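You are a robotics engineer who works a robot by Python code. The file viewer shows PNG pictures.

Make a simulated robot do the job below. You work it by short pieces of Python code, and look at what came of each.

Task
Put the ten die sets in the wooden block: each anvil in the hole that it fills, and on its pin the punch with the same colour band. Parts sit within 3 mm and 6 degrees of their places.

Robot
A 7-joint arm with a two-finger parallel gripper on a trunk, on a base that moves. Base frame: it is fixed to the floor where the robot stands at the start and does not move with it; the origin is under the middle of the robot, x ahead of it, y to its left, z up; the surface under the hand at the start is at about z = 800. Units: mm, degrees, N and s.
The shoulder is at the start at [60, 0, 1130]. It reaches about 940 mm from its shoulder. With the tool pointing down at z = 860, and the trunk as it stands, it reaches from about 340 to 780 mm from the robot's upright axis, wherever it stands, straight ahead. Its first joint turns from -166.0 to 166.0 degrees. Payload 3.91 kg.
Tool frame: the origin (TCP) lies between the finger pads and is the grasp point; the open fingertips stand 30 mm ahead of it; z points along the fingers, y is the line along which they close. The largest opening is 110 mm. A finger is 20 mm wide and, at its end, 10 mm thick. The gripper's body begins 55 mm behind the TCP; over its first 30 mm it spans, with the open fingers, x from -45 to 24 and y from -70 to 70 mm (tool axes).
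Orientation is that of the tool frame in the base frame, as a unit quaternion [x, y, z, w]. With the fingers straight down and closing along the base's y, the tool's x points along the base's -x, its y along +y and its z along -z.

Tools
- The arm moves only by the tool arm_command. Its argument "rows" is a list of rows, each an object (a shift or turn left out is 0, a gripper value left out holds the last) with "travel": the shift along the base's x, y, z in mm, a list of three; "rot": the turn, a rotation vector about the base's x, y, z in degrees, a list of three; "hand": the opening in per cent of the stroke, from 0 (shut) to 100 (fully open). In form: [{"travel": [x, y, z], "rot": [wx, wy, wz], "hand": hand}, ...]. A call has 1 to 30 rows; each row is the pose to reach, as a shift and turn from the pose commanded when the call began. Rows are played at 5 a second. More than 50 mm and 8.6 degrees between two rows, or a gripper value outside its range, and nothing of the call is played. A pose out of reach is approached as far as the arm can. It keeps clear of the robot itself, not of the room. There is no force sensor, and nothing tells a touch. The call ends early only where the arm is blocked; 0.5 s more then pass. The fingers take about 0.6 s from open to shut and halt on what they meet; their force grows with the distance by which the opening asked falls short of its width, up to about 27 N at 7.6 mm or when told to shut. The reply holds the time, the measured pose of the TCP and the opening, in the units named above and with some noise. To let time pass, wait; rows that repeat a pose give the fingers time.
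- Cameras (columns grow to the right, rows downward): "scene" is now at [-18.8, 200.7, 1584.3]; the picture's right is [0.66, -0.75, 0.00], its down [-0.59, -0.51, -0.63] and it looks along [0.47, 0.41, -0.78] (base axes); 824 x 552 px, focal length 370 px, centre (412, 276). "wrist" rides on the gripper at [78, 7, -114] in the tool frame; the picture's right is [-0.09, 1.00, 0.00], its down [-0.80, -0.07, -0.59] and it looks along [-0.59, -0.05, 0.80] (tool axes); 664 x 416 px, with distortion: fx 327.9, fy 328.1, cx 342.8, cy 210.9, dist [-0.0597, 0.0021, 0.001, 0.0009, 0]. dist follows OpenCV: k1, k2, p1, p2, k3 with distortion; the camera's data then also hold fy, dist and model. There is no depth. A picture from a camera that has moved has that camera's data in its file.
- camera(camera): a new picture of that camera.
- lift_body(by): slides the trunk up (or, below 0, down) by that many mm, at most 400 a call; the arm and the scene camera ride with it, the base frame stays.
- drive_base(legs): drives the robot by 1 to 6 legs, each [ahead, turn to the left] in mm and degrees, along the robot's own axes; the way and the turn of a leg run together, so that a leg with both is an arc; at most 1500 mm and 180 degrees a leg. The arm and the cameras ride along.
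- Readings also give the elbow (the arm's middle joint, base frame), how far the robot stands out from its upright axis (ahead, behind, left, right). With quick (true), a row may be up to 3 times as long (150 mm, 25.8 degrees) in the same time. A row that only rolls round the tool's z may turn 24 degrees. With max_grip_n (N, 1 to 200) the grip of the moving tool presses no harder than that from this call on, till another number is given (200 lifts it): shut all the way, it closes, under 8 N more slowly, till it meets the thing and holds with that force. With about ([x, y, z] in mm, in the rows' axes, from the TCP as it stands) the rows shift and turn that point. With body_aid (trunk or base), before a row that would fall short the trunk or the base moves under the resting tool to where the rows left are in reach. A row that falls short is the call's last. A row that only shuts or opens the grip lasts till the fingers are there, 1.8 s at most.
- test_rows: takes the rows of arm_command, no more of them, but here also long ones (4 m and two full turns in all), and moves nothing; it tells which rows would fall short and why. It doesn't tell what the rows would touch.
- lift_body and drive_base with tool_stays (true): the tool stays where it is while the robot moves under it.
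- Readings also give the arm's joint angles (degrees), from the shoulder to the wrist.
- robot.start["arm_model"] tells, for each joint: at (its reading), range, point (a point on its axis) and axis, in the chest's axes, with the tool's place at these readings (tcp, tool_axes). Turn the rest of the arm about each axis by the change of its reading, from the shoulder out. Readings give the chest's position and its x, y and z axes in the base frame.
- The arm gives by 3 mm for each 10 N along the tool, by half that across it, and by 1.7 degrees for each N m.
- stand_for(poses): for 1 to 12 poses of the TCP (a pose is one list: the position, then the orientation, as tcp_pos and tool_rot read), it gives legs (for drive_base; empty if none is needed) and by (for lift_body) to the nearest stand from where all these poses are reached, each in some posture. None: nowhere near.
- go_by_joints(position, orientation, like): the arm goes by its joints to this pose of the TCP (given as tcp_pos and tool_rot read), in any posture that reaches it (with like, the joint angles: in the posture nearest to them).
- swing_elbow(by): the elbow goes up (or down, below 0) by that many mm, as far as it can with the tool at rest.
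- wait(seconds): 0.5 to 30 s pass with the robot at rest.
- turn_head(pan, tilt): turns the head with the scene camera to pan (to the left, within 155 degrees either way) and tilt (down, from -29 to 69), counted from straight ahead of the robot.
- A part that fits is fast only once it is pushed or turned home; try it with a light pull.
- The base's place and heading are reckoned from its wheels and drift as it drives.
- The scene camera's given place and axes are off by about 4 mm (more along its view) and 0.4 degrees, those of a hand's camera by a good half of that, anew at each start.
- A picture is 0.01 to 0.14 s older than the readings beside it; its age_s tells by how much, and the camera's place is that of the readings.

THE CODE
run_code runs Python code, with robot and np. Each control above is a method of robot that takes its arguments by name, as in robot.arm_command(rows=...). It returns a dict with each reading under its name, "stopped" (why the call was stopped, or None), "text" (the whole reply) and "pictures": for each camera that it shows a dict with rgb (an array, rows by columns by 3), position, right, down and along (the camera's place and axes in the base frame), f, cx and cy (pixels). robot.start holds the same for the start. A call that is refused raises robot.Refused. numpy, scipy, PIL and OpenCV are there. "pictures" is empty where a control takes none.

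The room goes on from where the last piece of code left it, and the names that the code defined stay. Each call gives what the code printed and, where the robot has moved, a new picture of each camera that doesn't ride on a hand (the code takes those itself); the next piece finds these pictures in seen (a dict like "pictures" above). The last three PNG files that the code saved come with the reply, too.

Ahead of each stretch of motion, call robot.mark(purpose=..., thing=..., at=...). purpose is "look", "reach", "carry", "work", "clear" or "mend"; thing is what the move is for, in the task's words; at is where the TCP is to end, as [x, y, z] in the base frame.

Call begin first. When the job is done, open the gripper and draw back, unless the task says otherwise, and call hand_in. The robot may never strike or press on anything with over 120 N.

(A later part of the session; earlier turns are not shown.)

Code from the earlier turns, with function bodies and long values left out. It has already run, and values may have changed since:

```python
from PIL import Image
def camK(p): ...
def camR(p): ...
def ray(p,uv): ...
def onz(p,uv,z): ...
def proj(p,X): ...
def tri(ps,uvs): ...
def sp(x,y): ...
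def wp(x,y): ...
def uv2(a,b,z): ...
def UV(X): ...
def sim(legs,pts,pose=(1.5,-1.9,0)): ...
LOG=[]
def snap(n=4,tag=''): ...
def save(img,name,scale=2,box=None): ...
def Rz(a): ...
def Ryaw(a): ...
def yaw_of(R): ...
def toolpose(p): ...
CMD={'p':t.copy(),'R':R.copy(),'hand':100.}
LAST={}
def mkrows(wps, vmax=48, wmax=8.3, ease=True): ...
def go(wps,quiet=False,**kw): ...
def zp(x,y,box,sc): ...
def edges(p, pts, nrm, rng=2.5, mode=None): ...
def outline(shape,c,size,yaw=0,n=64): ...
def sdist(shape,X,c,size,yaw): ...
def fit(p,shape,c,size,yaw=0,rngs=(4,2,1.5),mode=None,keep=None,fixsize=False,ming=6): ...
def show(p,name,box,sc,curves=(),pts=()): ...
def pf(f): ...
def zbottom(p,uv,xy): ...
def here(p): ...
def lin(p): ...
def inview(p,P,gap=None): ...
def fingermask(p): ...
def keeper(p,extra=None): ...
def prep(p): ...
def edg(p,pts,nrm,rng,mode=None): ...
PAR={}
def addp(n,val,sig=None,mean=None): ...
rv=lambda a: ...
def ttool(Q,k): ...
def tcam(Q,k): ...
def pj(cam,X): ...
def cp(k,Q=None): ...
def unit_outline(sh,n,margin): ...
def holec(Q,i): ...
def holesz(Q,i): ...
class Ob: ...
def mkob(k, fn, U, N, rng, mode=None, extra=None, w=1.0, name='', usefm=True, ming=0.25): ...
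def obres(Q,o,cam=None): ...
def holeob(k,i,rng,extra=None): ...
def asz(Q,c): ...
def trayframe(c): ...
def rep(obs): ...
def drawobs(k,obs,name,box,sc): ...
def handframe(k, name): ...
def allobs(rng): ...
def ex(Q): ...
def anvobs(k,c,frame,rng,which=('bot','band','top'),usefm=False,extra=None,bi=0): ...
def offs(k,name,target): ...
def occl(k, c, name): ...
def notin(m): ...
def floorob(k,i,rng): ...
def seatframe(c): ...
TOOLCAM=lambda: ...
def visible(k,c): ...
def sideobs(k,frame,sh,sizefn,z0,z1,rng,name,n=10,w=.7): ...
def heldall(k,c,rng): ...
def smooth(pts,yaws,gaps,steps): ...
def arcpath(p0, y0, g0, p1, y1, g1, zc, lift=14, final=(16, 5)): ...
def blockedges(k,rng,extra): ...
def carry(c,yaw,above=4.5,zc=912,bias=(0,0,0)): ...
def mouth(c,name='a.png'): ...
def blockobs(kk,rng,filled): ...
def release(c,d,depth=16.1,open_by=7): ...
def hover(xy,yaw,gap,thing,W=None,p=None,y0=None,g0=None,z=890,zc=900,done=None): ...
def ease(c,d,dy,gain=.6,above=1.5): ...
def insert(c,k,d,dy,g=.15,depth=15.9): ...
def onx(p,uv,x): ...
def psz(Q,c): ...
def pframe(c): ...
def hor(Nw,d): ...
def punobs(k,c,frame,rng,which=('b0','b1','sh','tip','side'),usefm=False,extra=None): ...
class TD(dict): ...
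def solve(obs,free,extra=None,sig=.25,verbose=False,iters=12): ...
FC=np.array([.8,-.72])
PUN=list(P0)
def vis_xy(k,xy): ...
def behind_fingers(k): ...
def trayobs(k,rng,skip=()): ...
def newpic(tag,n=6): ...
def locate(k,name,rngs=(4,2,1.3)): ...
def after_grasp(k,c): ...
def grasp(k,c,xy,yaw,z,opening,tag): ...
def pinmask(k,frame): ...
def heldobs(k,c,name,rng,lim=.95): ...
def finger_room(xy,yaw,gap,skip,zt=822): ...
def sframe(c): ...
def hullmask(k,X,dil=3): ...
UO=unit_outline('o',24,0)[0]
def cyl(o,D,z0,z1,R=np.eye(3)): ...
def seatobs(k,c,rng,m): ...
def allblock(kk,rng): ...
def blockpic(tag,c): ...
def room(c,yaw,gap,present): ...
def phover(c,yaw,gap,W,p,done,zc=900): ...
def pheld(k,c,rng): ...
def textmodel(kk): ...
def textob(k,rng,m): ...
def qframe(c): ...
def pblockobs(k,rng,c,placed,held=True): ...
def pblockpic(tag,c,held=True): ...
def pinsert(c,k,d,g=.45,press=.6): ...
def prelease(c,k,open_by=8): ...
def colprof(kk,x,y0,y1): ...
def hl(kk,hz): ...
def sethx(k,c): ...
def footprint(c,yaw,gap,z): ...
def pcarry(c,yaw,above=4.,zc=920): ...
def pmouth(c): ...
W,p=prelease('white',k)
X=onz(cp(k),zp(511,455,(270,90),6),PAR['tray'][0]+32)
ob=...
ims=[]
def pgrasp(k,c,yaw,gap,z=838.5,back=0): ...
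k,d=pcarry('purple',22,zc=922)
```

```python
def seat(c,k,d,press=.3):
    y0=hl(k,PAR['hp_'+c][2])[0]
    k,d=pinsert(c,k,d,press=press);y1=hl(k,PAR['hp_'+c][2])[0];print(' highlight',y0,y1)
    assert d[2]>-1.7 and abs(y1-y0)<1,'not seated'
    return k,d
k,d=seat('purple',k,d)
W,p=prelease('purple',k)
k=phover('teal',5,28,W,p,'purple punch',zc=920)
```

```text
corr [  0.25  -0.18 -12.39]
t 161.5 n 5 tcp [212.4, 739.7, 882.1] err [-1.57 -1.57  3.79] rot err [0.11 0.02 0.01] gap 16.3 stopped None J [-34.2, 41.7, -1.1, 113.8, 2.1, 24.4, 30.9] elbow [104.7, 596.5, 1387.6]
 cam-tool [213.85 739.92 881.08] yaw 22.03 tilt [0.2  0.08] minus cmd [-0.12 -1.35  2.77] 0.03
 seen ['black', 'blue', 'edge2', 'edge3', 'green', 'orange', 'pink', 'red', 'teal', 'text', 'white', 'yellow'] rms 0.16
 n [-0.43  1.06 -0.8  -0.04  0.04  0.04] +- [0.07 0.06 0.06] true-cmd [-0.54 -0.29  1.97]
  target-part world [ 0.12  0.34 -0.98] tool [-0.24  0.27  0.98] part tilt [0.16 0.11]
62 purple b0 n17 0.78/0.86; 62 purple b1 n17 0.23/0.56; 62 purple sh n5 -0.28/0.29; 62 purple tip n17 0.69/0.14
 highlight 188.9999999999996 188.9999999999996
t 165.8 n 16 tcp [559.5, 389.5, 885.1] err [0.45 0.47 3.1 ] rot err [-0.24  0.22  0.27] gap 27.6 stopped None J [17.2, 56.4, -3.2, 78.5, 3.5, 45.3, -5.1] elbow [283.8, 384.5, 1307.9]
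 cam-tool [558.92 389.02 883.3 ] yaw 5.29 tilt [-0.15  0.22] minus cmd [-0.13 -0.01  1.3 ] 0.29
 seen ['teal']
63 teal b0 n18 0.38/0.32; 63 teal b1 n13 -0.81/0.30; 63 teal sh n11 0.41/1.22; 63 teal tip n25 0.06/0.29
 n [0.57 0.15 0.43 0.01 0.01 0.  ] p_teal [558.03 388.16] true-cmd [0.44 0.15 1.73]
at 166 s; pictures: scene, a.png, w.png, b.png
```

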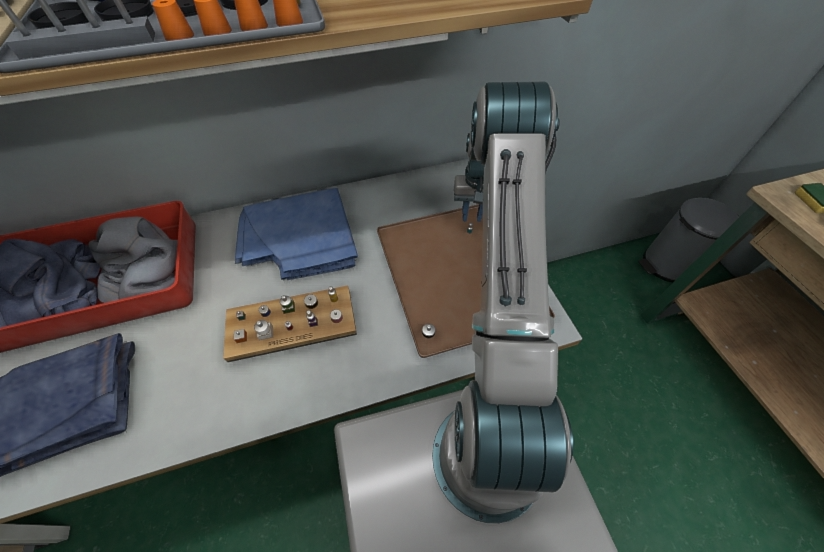

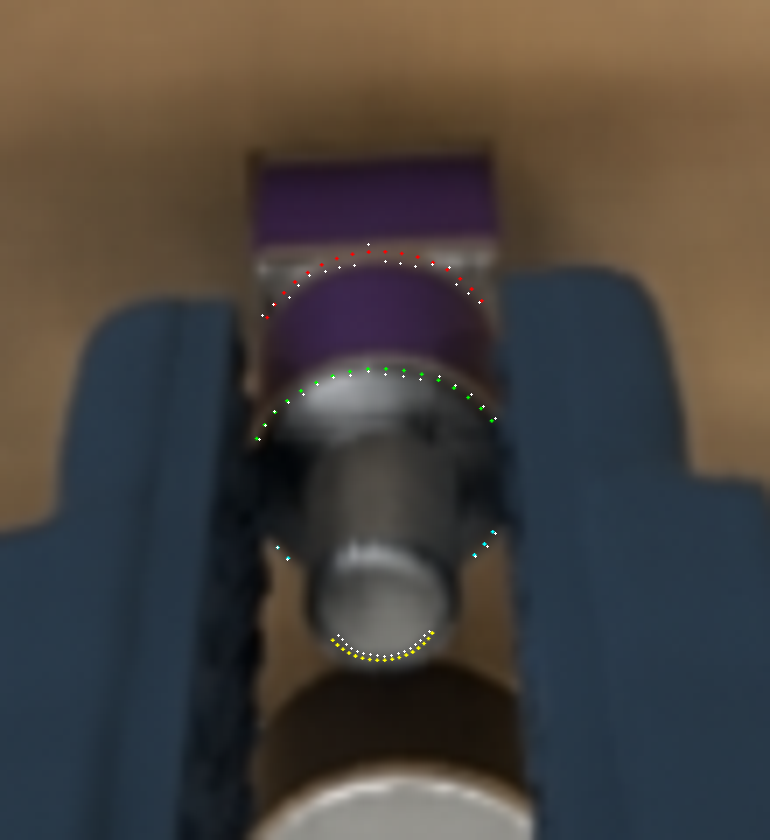

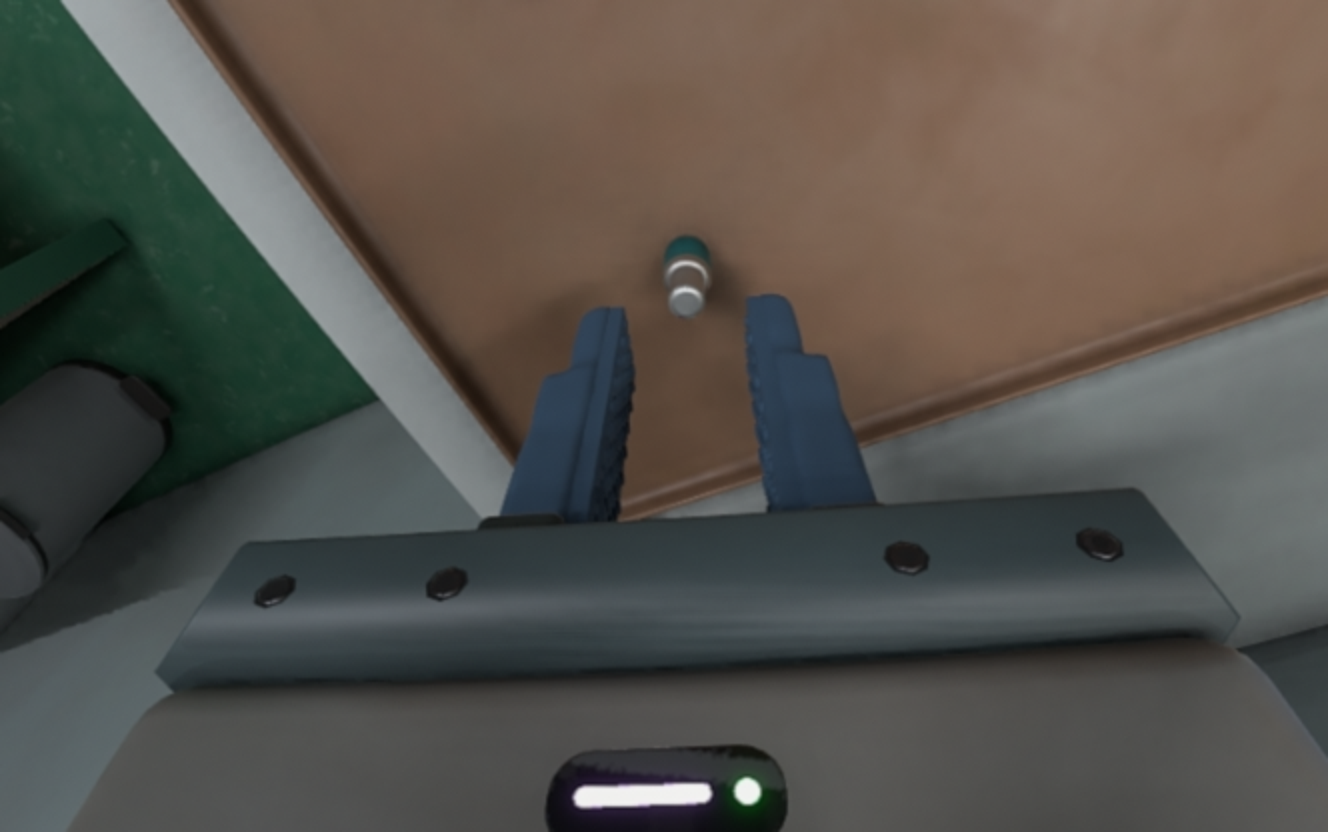

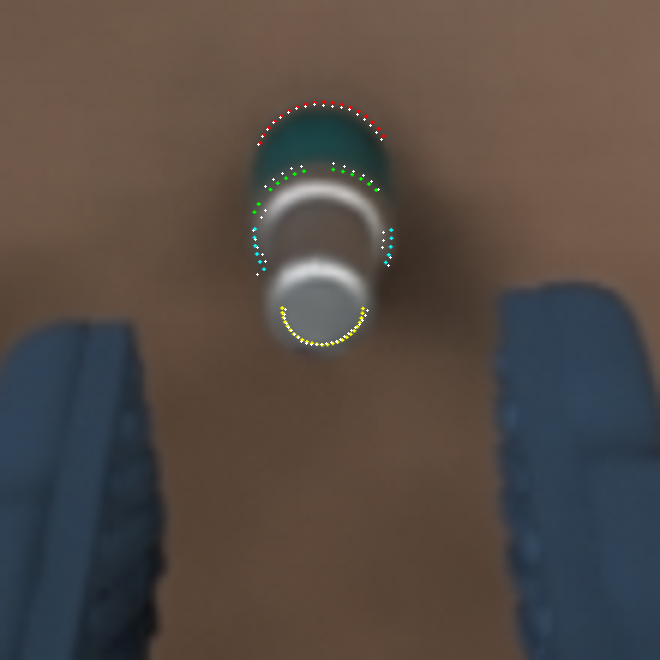

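```python
k=pgrasp(k,'teal',5,25,z=838.3)
assert 11<LAST['r']['finger_gap']<15.5
k,d=pcarry('teal',35,zc=920)
```

```text
t 167.3 n 4 tcp [558.5, 387.1, 838.1] err [-0.24 -2.25  0.73] rot err [-0.24  0.22  0.27] gap 12.5 stopped None J [17.4, 61.1, -3.0, 77.3, 3.7, 41.8, -5.2] elbow [299.1, 385.7, 1281.1]
 cam-tool [558.56 388.83 837.3 ] yaw 5.26 tilt [-0.08  0.15] minus cmd [-0.18 -0.53 -0.07] 0.26
 seen ['teal']
64 teal b0 n17 0.01/0.56; 64 teal b1 n6 0.86/1.04; 64 teal tip n17 -0.01/0.21
 n [ 0.    0.    0.18  0.   -0.    0.  ] held [ 0.69 -0.73 33.52  0.    0.06  0.07] +- [0.29 0.07 0.47 0.01 0.18 0.26] true-cmd [-0.18 -0.53  0.11]
 highlight row 191.7 -> x 1.13 (edge fit 0.69)
t 171.6 n 19 tcp [209.7, 910.6, 887.4] err [ 0.33 -1.71  1.1 ] rot err [-0.14  0.07  0.17] gap 12.5 stopped None J [-41.9, 55.4, 1.7, 79.9, -1.9, 44.8, 30.8] elbow [98.3, 662.1, 1315.8]
 cam-tool [208.77 912.28 886.12] yaw 35.11 tilt [-0.07  0.11] minus cmd [-0.6  -0.03 -0.18] 0.11
 seen ['black', 'blue', 'edge1', 'edge3', 'green', 'orange', 'red', 'teal', 'white'] rms 0.36
 n [0.01 0.58 0.68 0.05 0.07 0.01] +- [0.09 0.08 0.12] true-cmd [-0.59  0.55  0.51]
 highlight row 191.6 -> x 1.18 (edge fit 1.13)
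  target-part world [  0.53  -0.51 -12.21] tool [-0.18 -0.74 12.21] part tilt [-0.02  0.17]
at 172 s; pictures: scene, b.png, a.png, w.png
```

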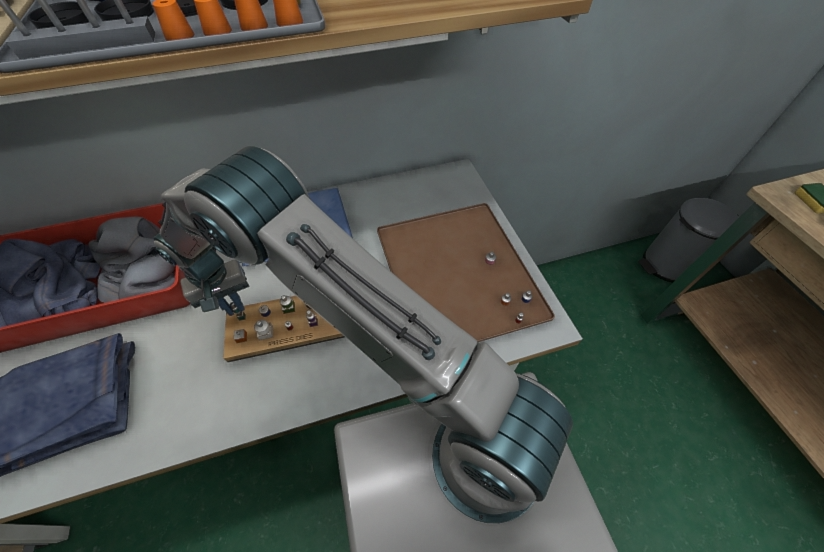

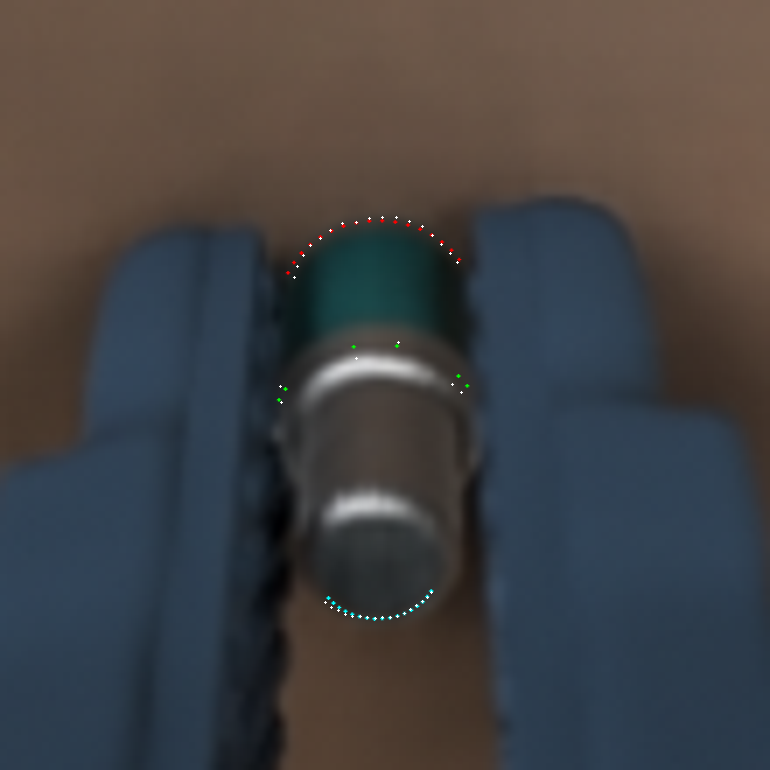

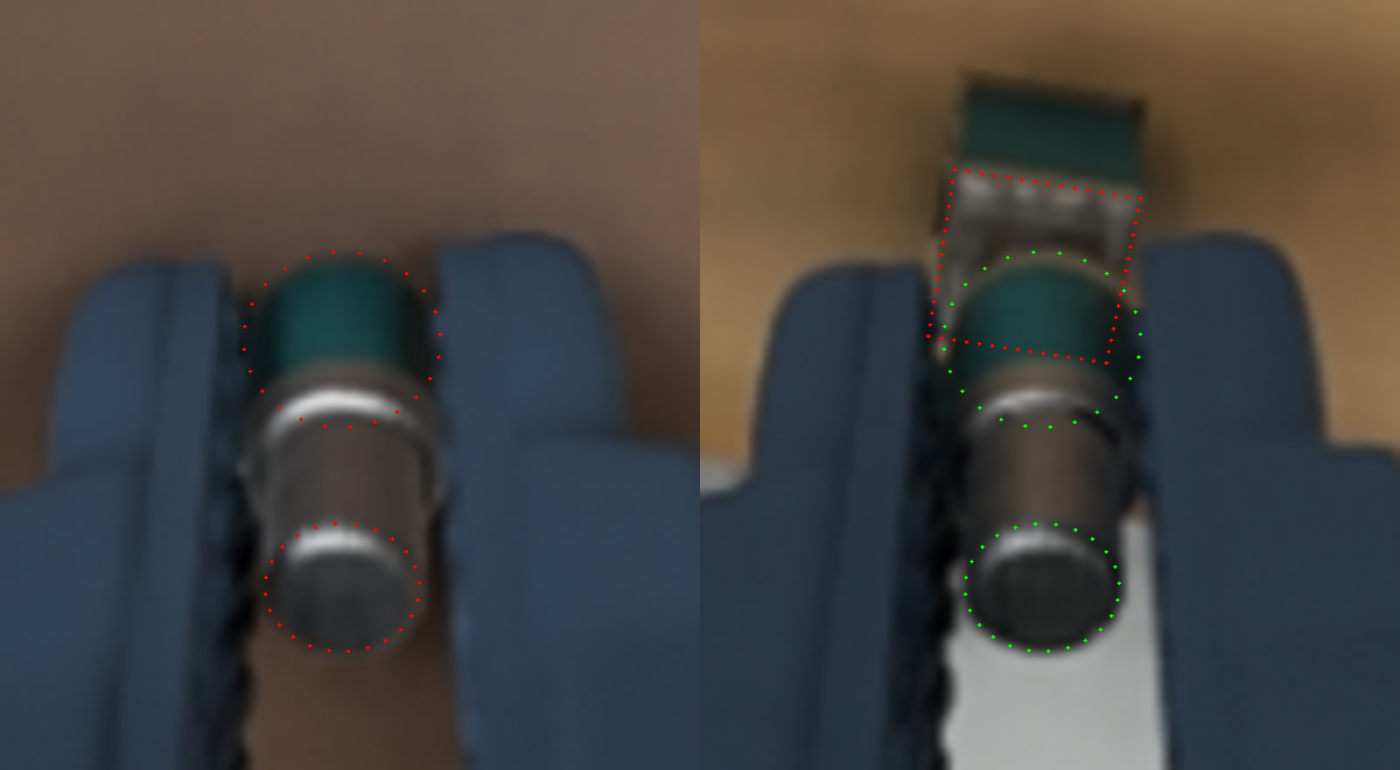

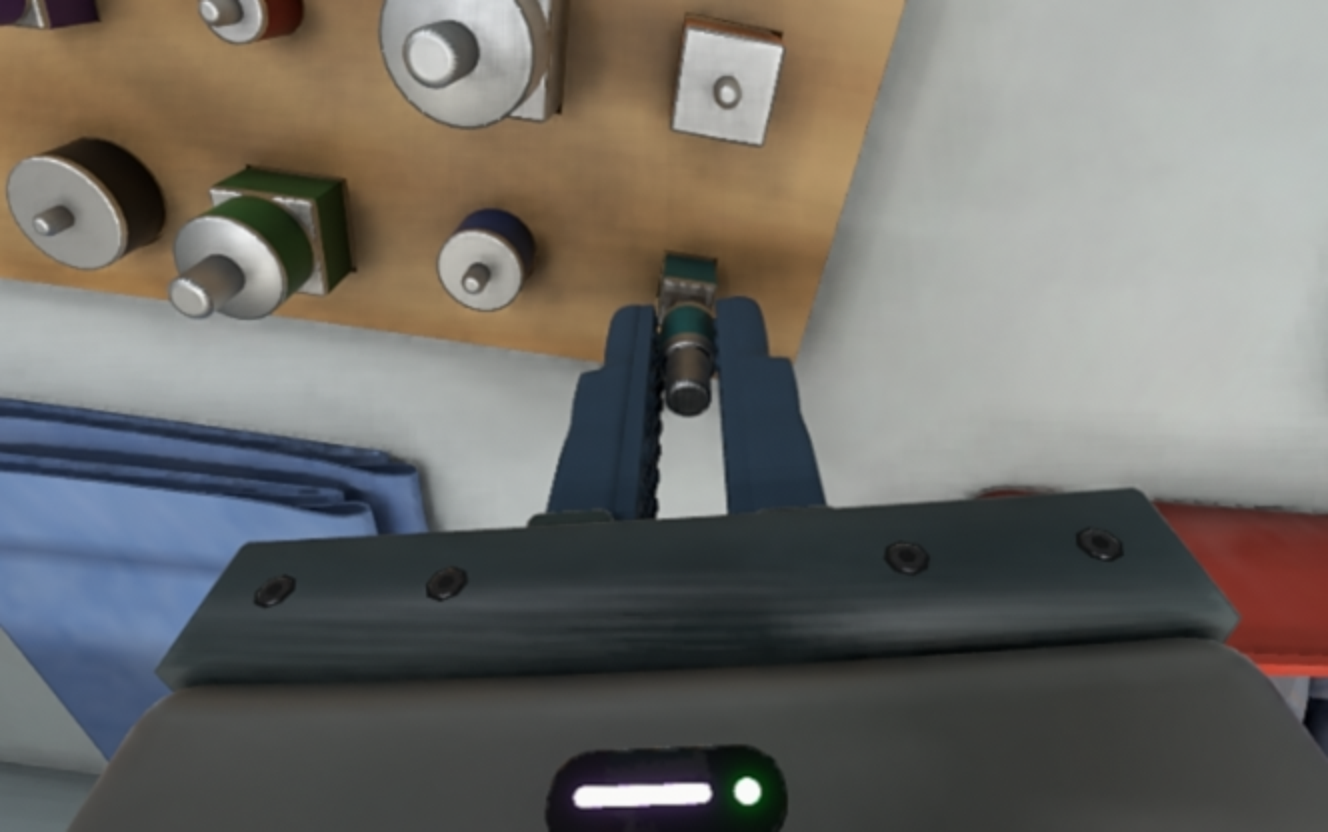

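```python
k,d=seat('teal',k,d,press=.1)
W,p=prelease('teal',k)
print([(y,room('blue',y,33,PUN)) for y in(-30,-20,-10,0,10,20)])
k=phover('blue',-15,36,W,p,'teal punch',zc=920)
```

```text
corr [  0.32  -0.2  -12.26]
t 172.9 n 5 tcp [208.9, 910.6, 876.1] err [-0.79 -1.51  2.16] rot err [-0.25  0.04  0.17] gap 12.5 stopped None J [-41.9, 56.7, 1.7, 79.4, -2.0, 44.1, 30.7] elbow [100.1, 668.7, 1309.1]
 cam-tool [209.38 912.25 875.73] yaw 35.15 tilt [-0.06  0.19] minus cmd [-0.31  0.15  1.79] 0.15
 seen ['black', 'blue', 'edge1', 'edge3', 'green', 'orange', 'red', 'white'] rms 0.36
 n [-0.14  0.19  0.4  -0.    0.02 -0.04] +- [0.08 0.07 0.11] true-cmd [-0.44  0.34  2.19]
  target-part world [ 0.09 -0.07 -1.53] tool [-0.04 -0.11  1.53] part tilt [-0.06  0.21]
66 teal b0 n17 1.26/0.76; 66 teal b1 n14 -1.58/0.29; 66 teal tip n17 -1.48/0.30
 highlight 191.59999999999945 191.59999999999945
[(-30, (np.float64(13.608796978207256), 'rim')), (-20, (np.float64(11.203455973677936), 'rim')), (-10, (np.float64(9.583367049223996), 'rim')), (0, (np.float64(8.797755787010438), 'rim')), (10, (np.float64(8.870492587701133), 'rim')), (20, (np.float64(9.799367380413686), 'rim'))]
t 178.3 n 20 tcp [351.6, 240.0, 882.9] err [ 0.52 -3.07  0.9 ] rot err [ 0.11 -0.01  0.18] gap 35.8 stopped None J [35.4, 38.6, -3.8, 121.6, 7.2, 20.0, -8.6] elbow [203.8, 298.4, 1403.0]
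 cam-tool [352.1  240.68 882.48] yaw -14.95 tilt [0.05 0.  ] minus cmd [ 1.02 -2.39  0.48] 0.05
 seen ['blue', 'orange', 'pink', 'red']
67 blue b0 n18 0.08/0.14; 67 blue b1 n18 0.41/0.14; 67 blue sh n18 -0.01/0.12; 67 blue tip n24 0.26/0.33
 n [ 0.02 -0.31 -0.25  0.    0.06  0.18] p_blue [350.5  242.29] true-cmd [ 1.04 -2.7   0.23]
at 178 s; pictures: scene, a.png, w.png, b.png
```

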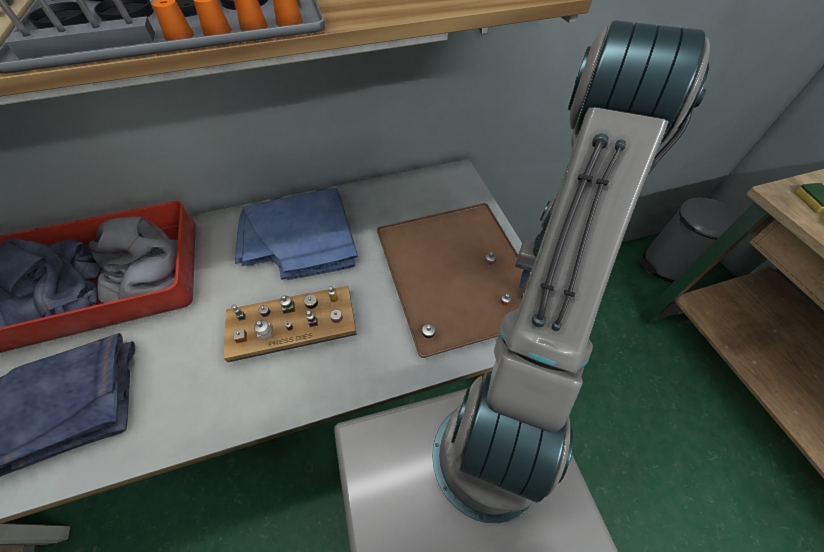

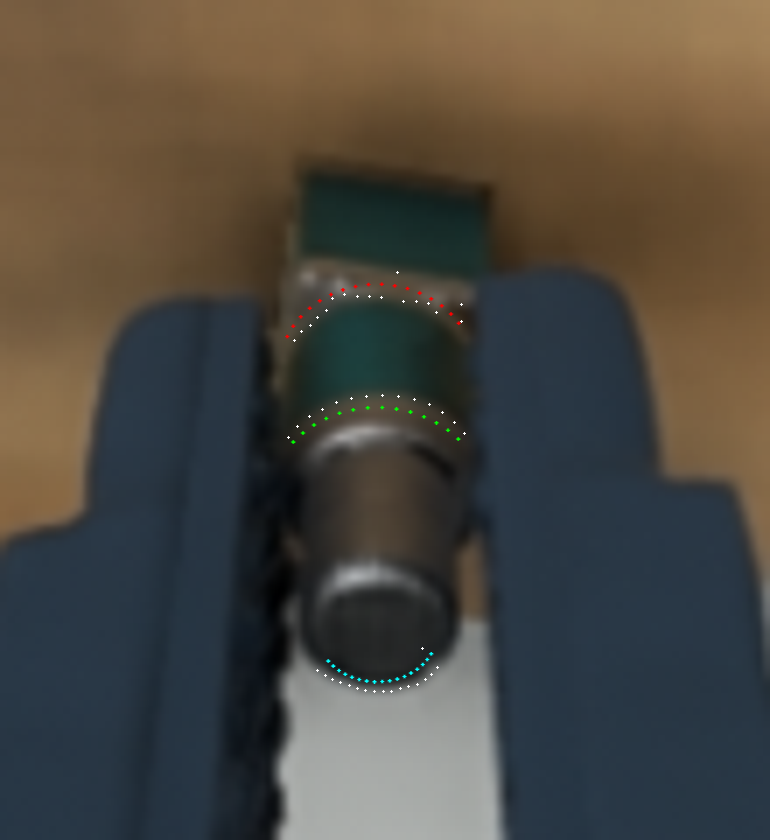

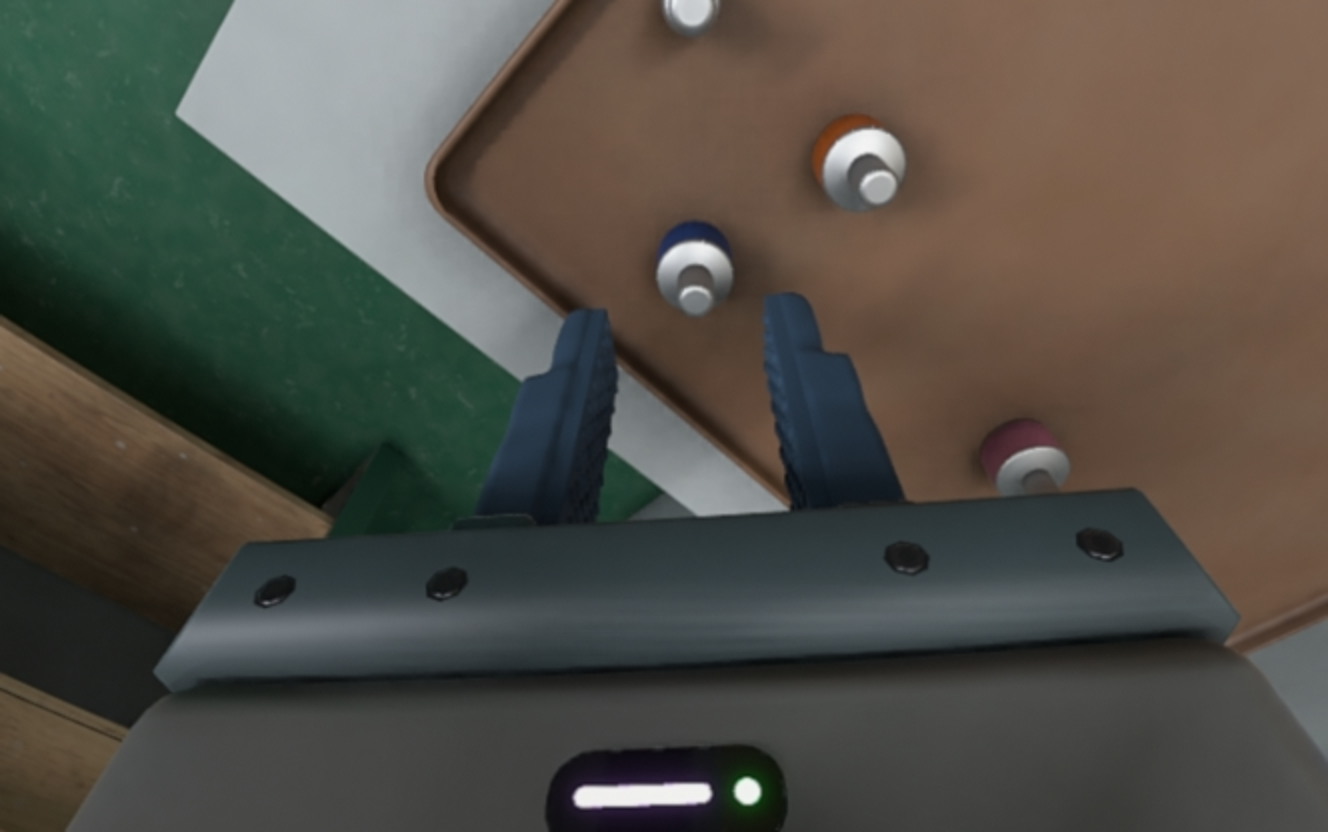

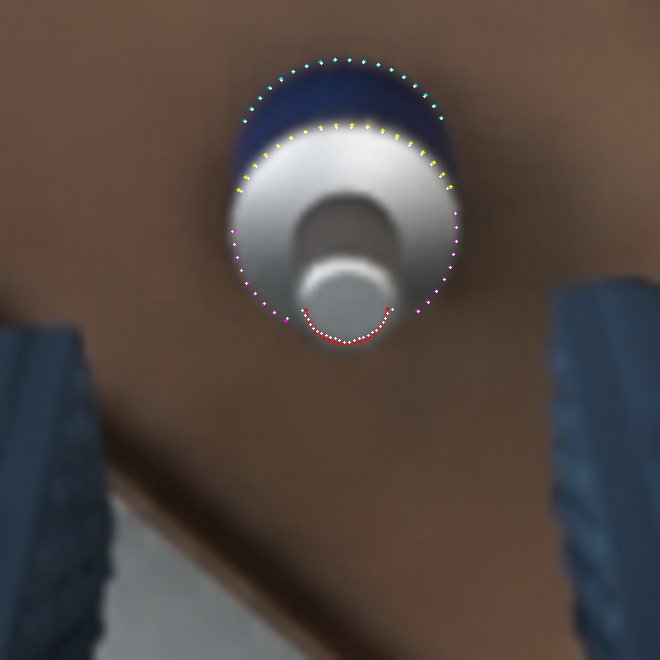

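```python
k=pgrasp(k,'blue',-15,33,z=838.5)
assert 19<LAST['r']['finger_gap']<23.5
k,d=pcarry('blue',25,zc=920)
```

```text
t 179.8 n 4 tcp [349.6, 242.4, 838.9] err [-1.63 -1.78  0.8 ] rot err [ 0.11 -0.01  0.05] gap 20.9 stopped None J [36.0, 44.8, -2.7, 120.6, 7.8, 14.8, -8.8] elbow [236.0, 291.6, 1372.6]
 cam-tool [350.17 242.7  838.01] yaw -14.91 tilt [ 0.18 -0.07] minus cmd [-1.05 -1.48 -0.08] 0.09
 seen ['blue', 'orange', 'red']
68 blue b0 n16 0.14/0.35; 68 blue b1 n17 -0.21/0.36; 68 blue sh n7 -0.13/0.27; 68 blue tip n13 -0.32/0.60
 n [ 0.96 -0.11  1.03  0.04  0.01  0.04] held [ 0.44 -0.72 35.08  0.    0.02 -0.07] +- [0.18 0.06 0.26 0.01 0.18 0.26] true-cmd [-0.09 -1.58  0.95]
 highlight row 190.6 -> x 0.67 (edge fit 0.44)
t 183.9 n 19 tcp [226.5, 859.9, 889.3] err [-0.47 -1.11  1.44] rot err [ 0.02 -0.11  0.07] gap 20.9 stopped None J [-40.0, 50.9, -1.2, 89.7, 1.2, 39.3, 35.0] elbow [96.9, 644.6, 1339.8]
 cam-tool [227.23 860.55 887.94] yaw 24.93 tilt [ 0.04 -0.1 ] minus cmd [ 0.25 -0.46  0.08] -0.07
 seen ['black', 'blue', 'edge1', 'edge2', 'edge3', 'green', 'orange', 'pink', 'purple', 'red', 'teal', 'white', 'yellow'] rms 0.37
 n [-0.01  1.32  0.26 -0.09  0.    0.03] +- [0.08 0.08 0.08] true-cmd [0.25 0.86 0.34]
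 highlight row 190.2 -> x 0.87 (edge fit 0.67)
  target-part world [ -0.33  -0.75 -12.04] tool [ 0.63 -0.52 12.04] part tilt [-0.05 -0.1 ]
at 184 s; pictures: scene, b.png, a.png, w.png
```

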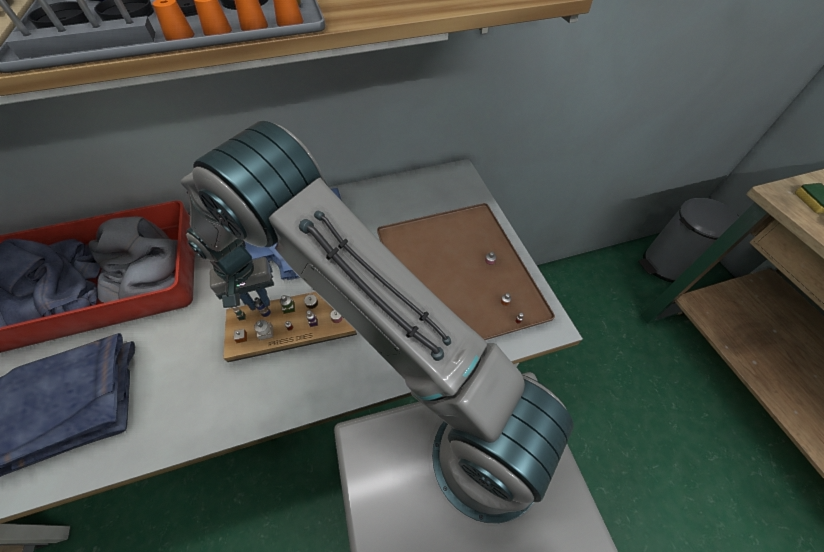

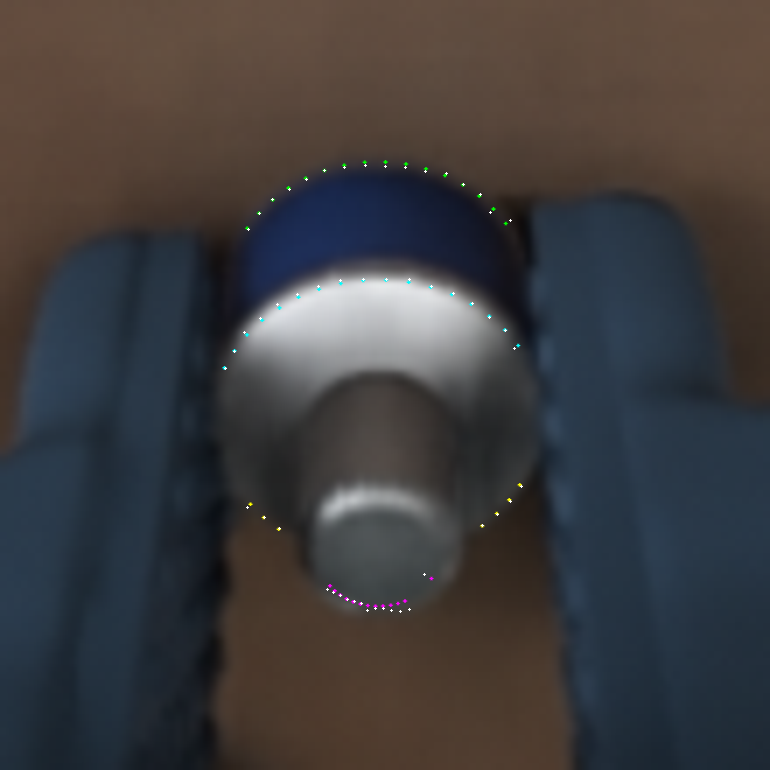

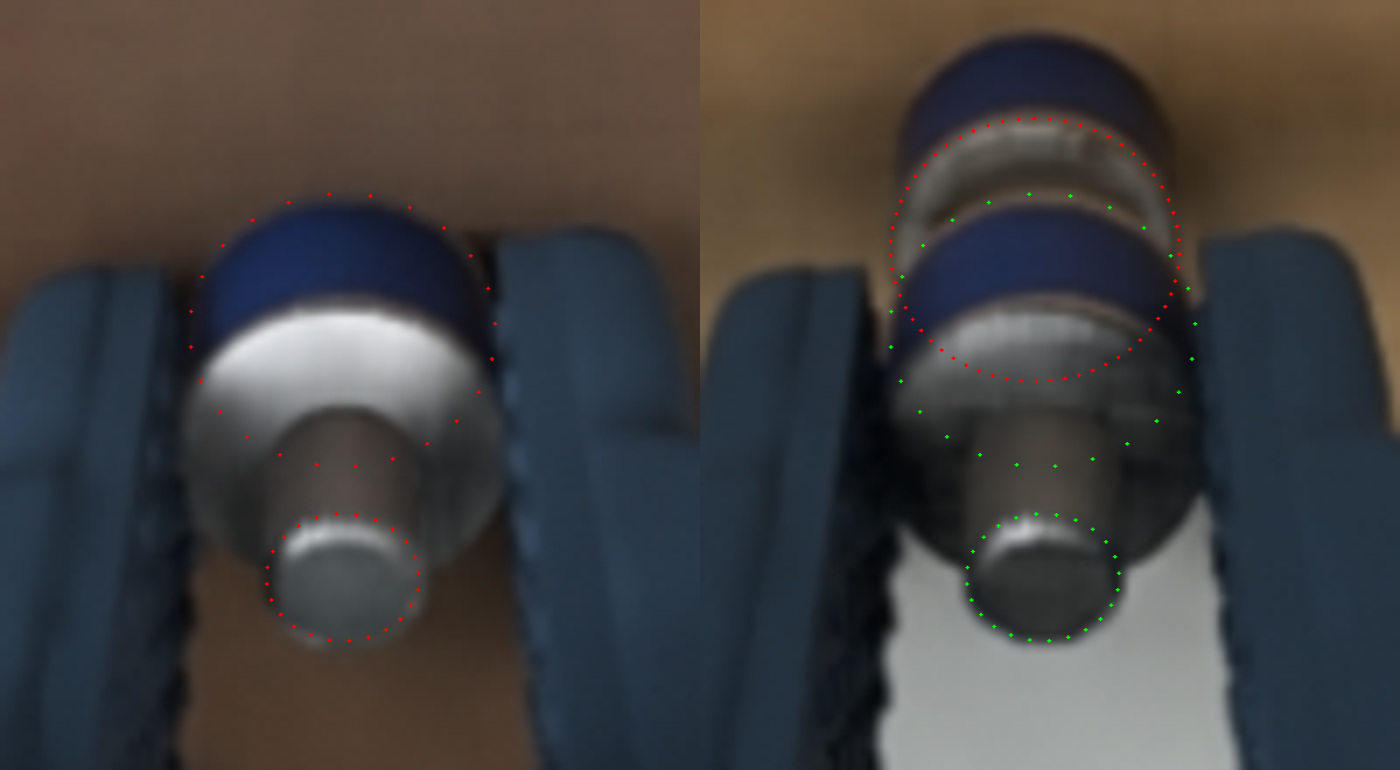

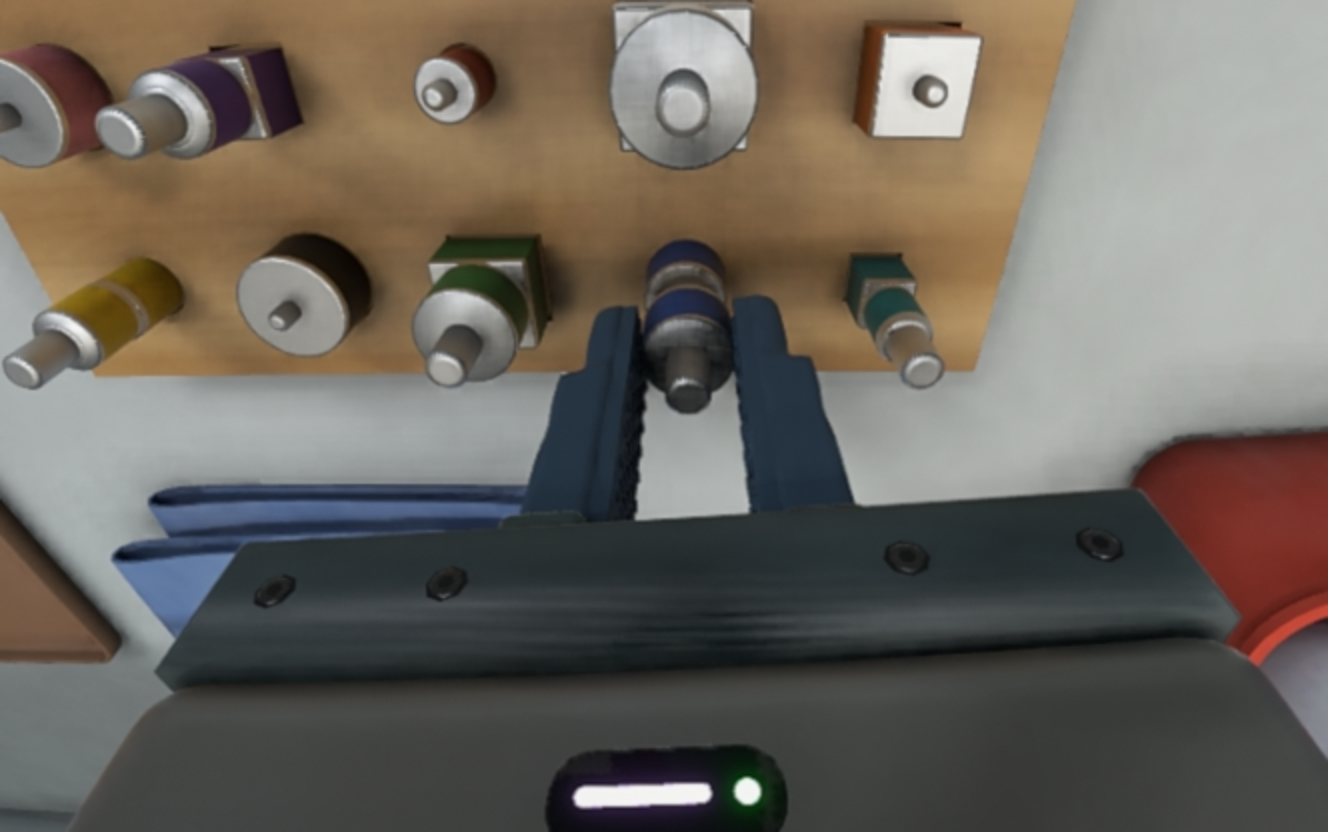

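```python
PAR['hp_blue'][0]=.72;d=offs(k,'hp_blue',sframe('blue')(PAR)[0])
k,d=seat('blue',k,d,press=.1)
W,p=prelease('blue',k)
k=phover('black',0,42,W,p,'blue punch',zc=920)
show(cp(k),'b.png',(270,70,450,230),6,[footprint('black',0,39,810.5)]);
print(robot.test_rows(rows=mkrows([(CMD['p']-[0,0,43],0,39,13)])[0])['text'])
```

```text
target-part world [ -0.46  -0.81 -12.04] tool [ 0.77 -0.52 12.04] part tilt [-0.05 -0.1 ]
 corr [ -0.21  -0.34 -12.18]
t 185.2 n 5 tcp [226.3, 859.7, 878.2] err [-0.46 -0.98  2.62] rot err [-0.09 -0.14 -0.18] gap 20.9 stopped None J [-40.0, 52.1, -1.2, 89.7, 1.2, 38.2, 35.0] elbow [105.4, 648.6, 1335.4]
 cam-tool [227.1  861.15 876.25] yaw 24.93 tilt [-0.06 -0.14] minus cmd [0.35 0.47 0.66] -0.07
 seen ['black', 'edge1', 'edge2', 'edge3', 'green', 'orange', 'pink', 'purple', 'red', 'teal', 'white', 'yellow'] rms 0.35
 n [-0.47  0.01  0.33 -0.05 -0.01  0.02] +- [0.07 0.07 0.07] true-cmd [-0.12  0.48  1.  ]
  target-part world [ 0.09 -0.05 -0.42] tool [-0.06 -0.09  0.42] part tilt [-0.11 -0.15]
70 blue b0 n16 1.06/0.26; 70 blue b1 n16 -0.05/0.63; 70 blue sh n6 -0.49/0.11; 70 blue tip n17 -1.46/0.23
 highlight 190.19999999999953 190.19999999999953
t 188.8 n 13 tcp [230.3, 472.4, 883.0] err [-0.58 -1.68  1.  ] rot err [-0.23 -0.11  0.23] gap 42.4 stopped None J [-1.0, 31.7, -1.4, 143.1, 5.9, 5.2, 15.3] elbow [162.5, 450.7, 1435.9]
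 cam-tool [230.25 472.12 882.57] yaw 0.10 tilt [-0.06 -0.12] minus cmd [-0.64 -1.97  0.57] 0.10
 seen ['black', 'red']
71 black b0 n16 0.42/0.11; 71 black b1 n16 0.65/0.38; 71 black sh n28 0.31/0.22; 71 black tip n24 0.20/0.23
 n [0.18 0.23 0.93 0.02 0.02 0.08] p_black [230.45 473.55] true-cmd [-0.45 -1.74  1.49]
every row is in reach
at 189 s; pictures: scene, a.png, w.png, b.png
```

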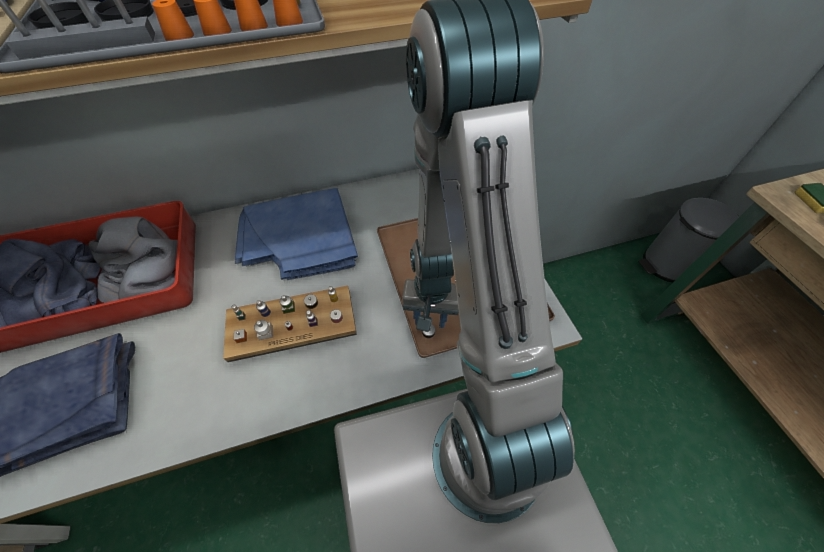

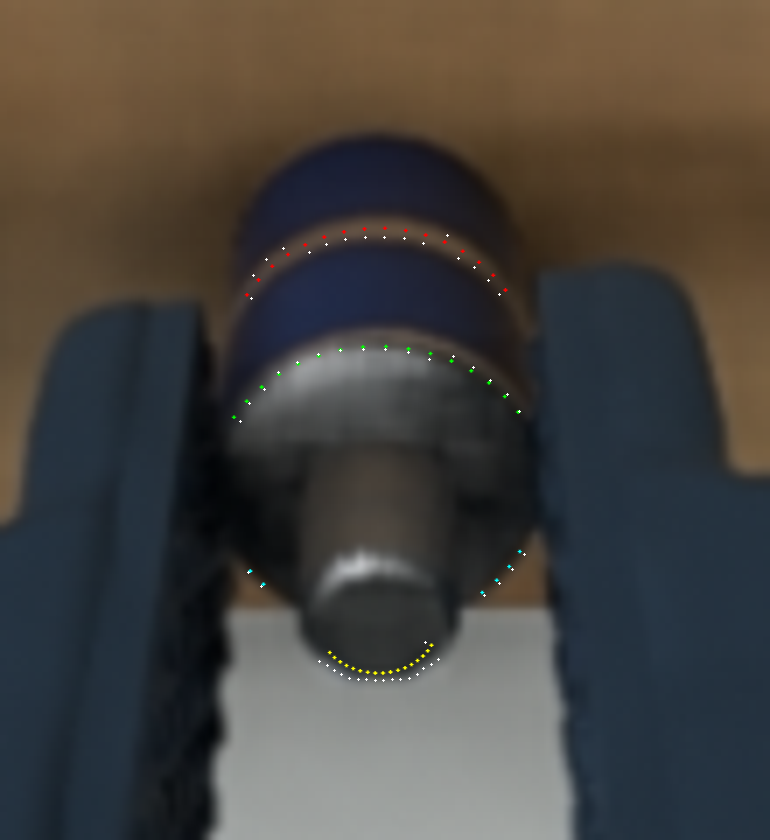

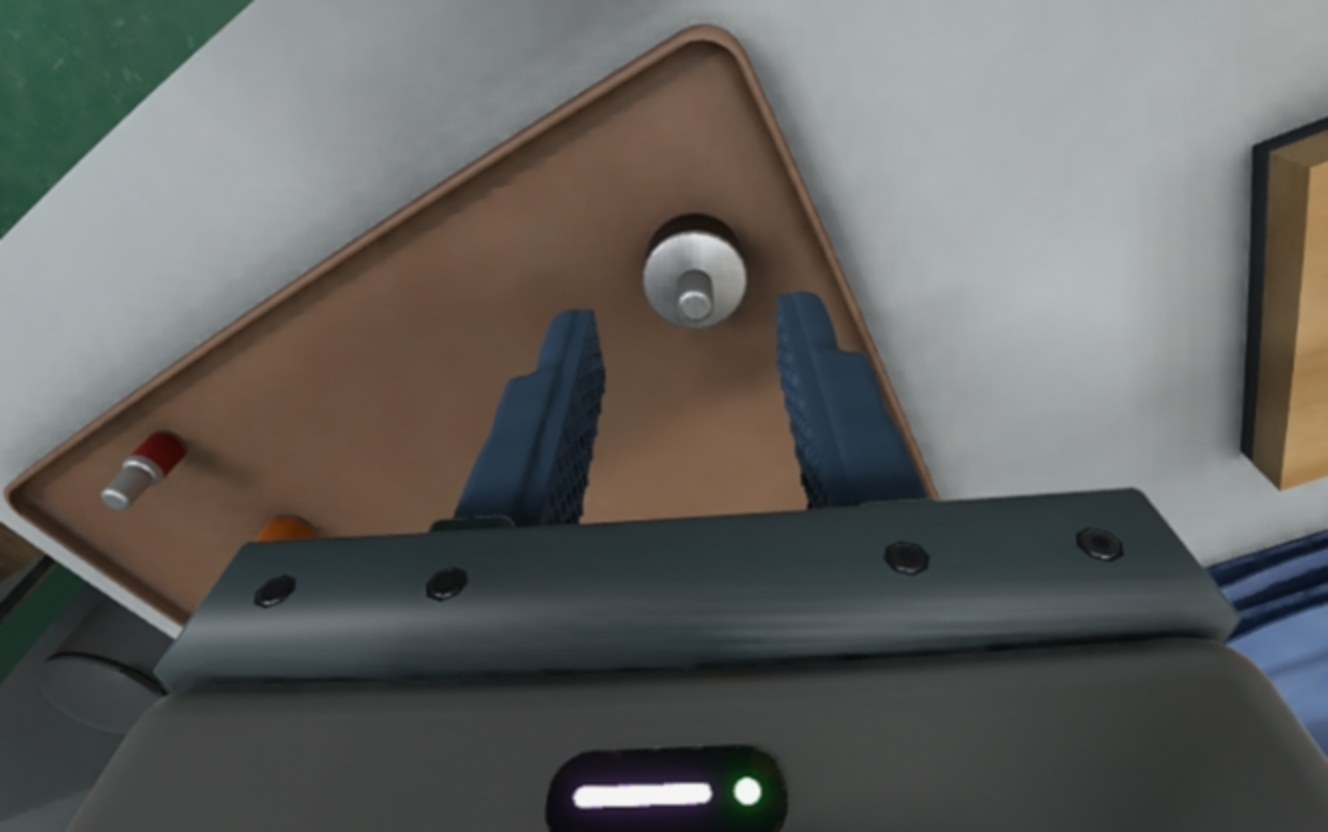

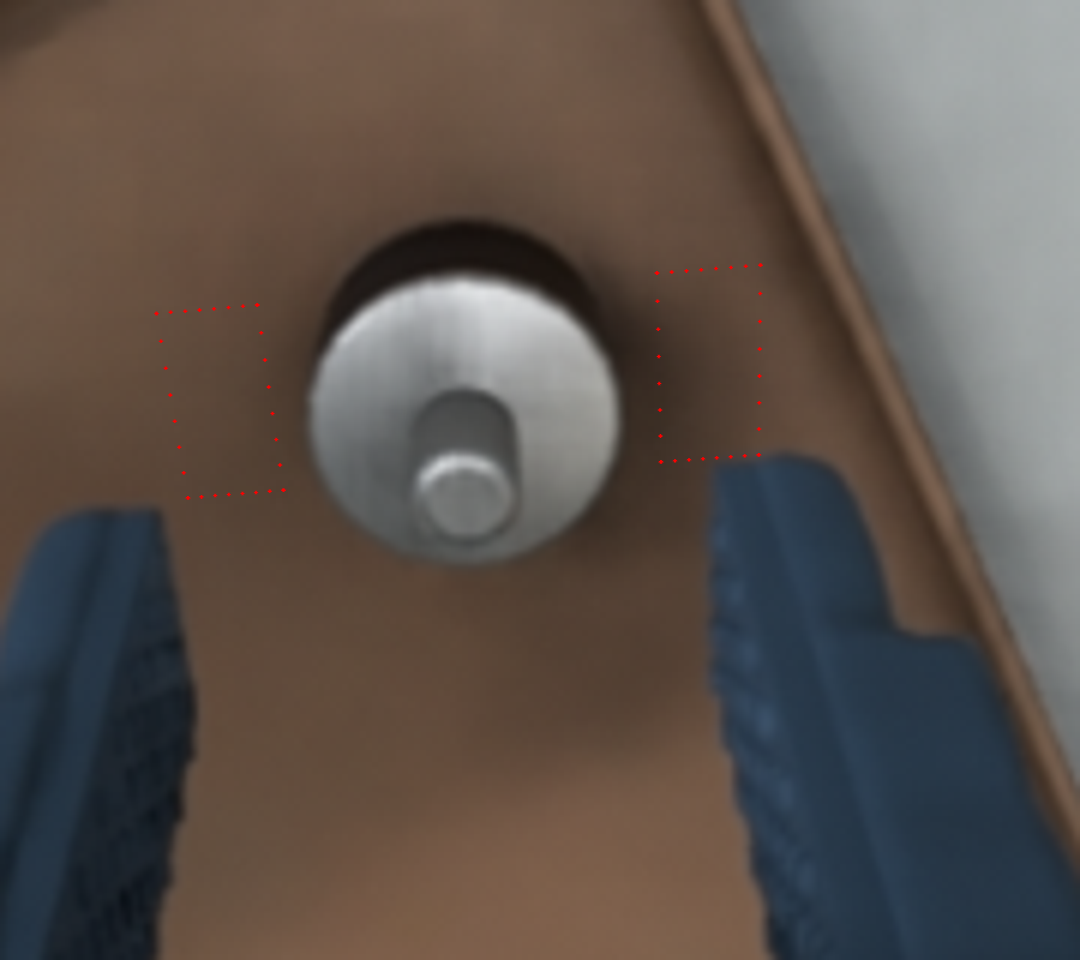

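```python
k=pgrasp(k,'black',0,39,z=839.5)
assert 27<LAST['r']['finger_gap']<31.5
k,d=pcarry('black',25,zc=920)
```

```text
t 190.2 n 4 tcp [231.3, 472.3, 839.5] err [-0.24 -3.04  0.85] rot err [-0.23 -0.11  0.23] gap 28.9 stopped None J [0.1, 40.3, -0.1, 141.3, 6.1, -1.7, 15.2] elbow [205.2, 464.0, 1394.3]
 cam-tool [231.31 473.   840.3 ] yaw 0.27 tilt [-0.14 -0.14] minus cmd [-0.24 -2.34  1.65] 0.27
 seen ['black']
72 black b0 n16 0.22/0.22; 72 black b1 n16 0.04/0.44; 72 black sh n11 0.06/0.38; 72 black tip n17 0.23/0.27
 n [ 0.    0.   -0.16 -0.    0.   -0.  ] held [ 0.24 -0.74 36.21 -0.    0.02 -0.17] +- [0.23 0.06 0.4  0.01 0.17 0.25] true-cmd [-0.24 -2.34  1.49]
 highlight row 190.6 -> x -0.05 (edge fit 0.24)
t 193.0 n 12 tcp [262.5, 756.8, 890.6] err [-1.89 -2.61  1.61] rot err [-0.14  0.09  0.07] gap 28.9 stopped None J [-30.5, 44.3, -0.8, 104.5, 1.0, 31.4, 25.7] elbow [127.6, 592.8, 1375.7]
 cam-tool [263.83 759.05 891.06] yaw 24.99 tilt [-0.15  0.14] minus cmd [-0.56 -0.36  2.07] -0.01
 seen ['black', 'blue', 'edge1', 'edge2', 'green', 'orange', 'pink', 'purple', 'red', 'teal', 'white', 'yellow'] rms 0.42
 n [-0.24  0.4  -1.16 -0.05  0.04  0.03] +- [0.09 0.1  0.1 ] true-cmd [-0.8   0.04  0.91]
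 highlight row 189.9 -> x 0.30 (edge fit -0.05)
  target-part world [  1.03   0.24 -12.61] tool [-1.08 -0.19 12.6 ] part tilt [-0.2   0.18]
at 193 s; pictures: scene, b.png, a.png, w.png
```

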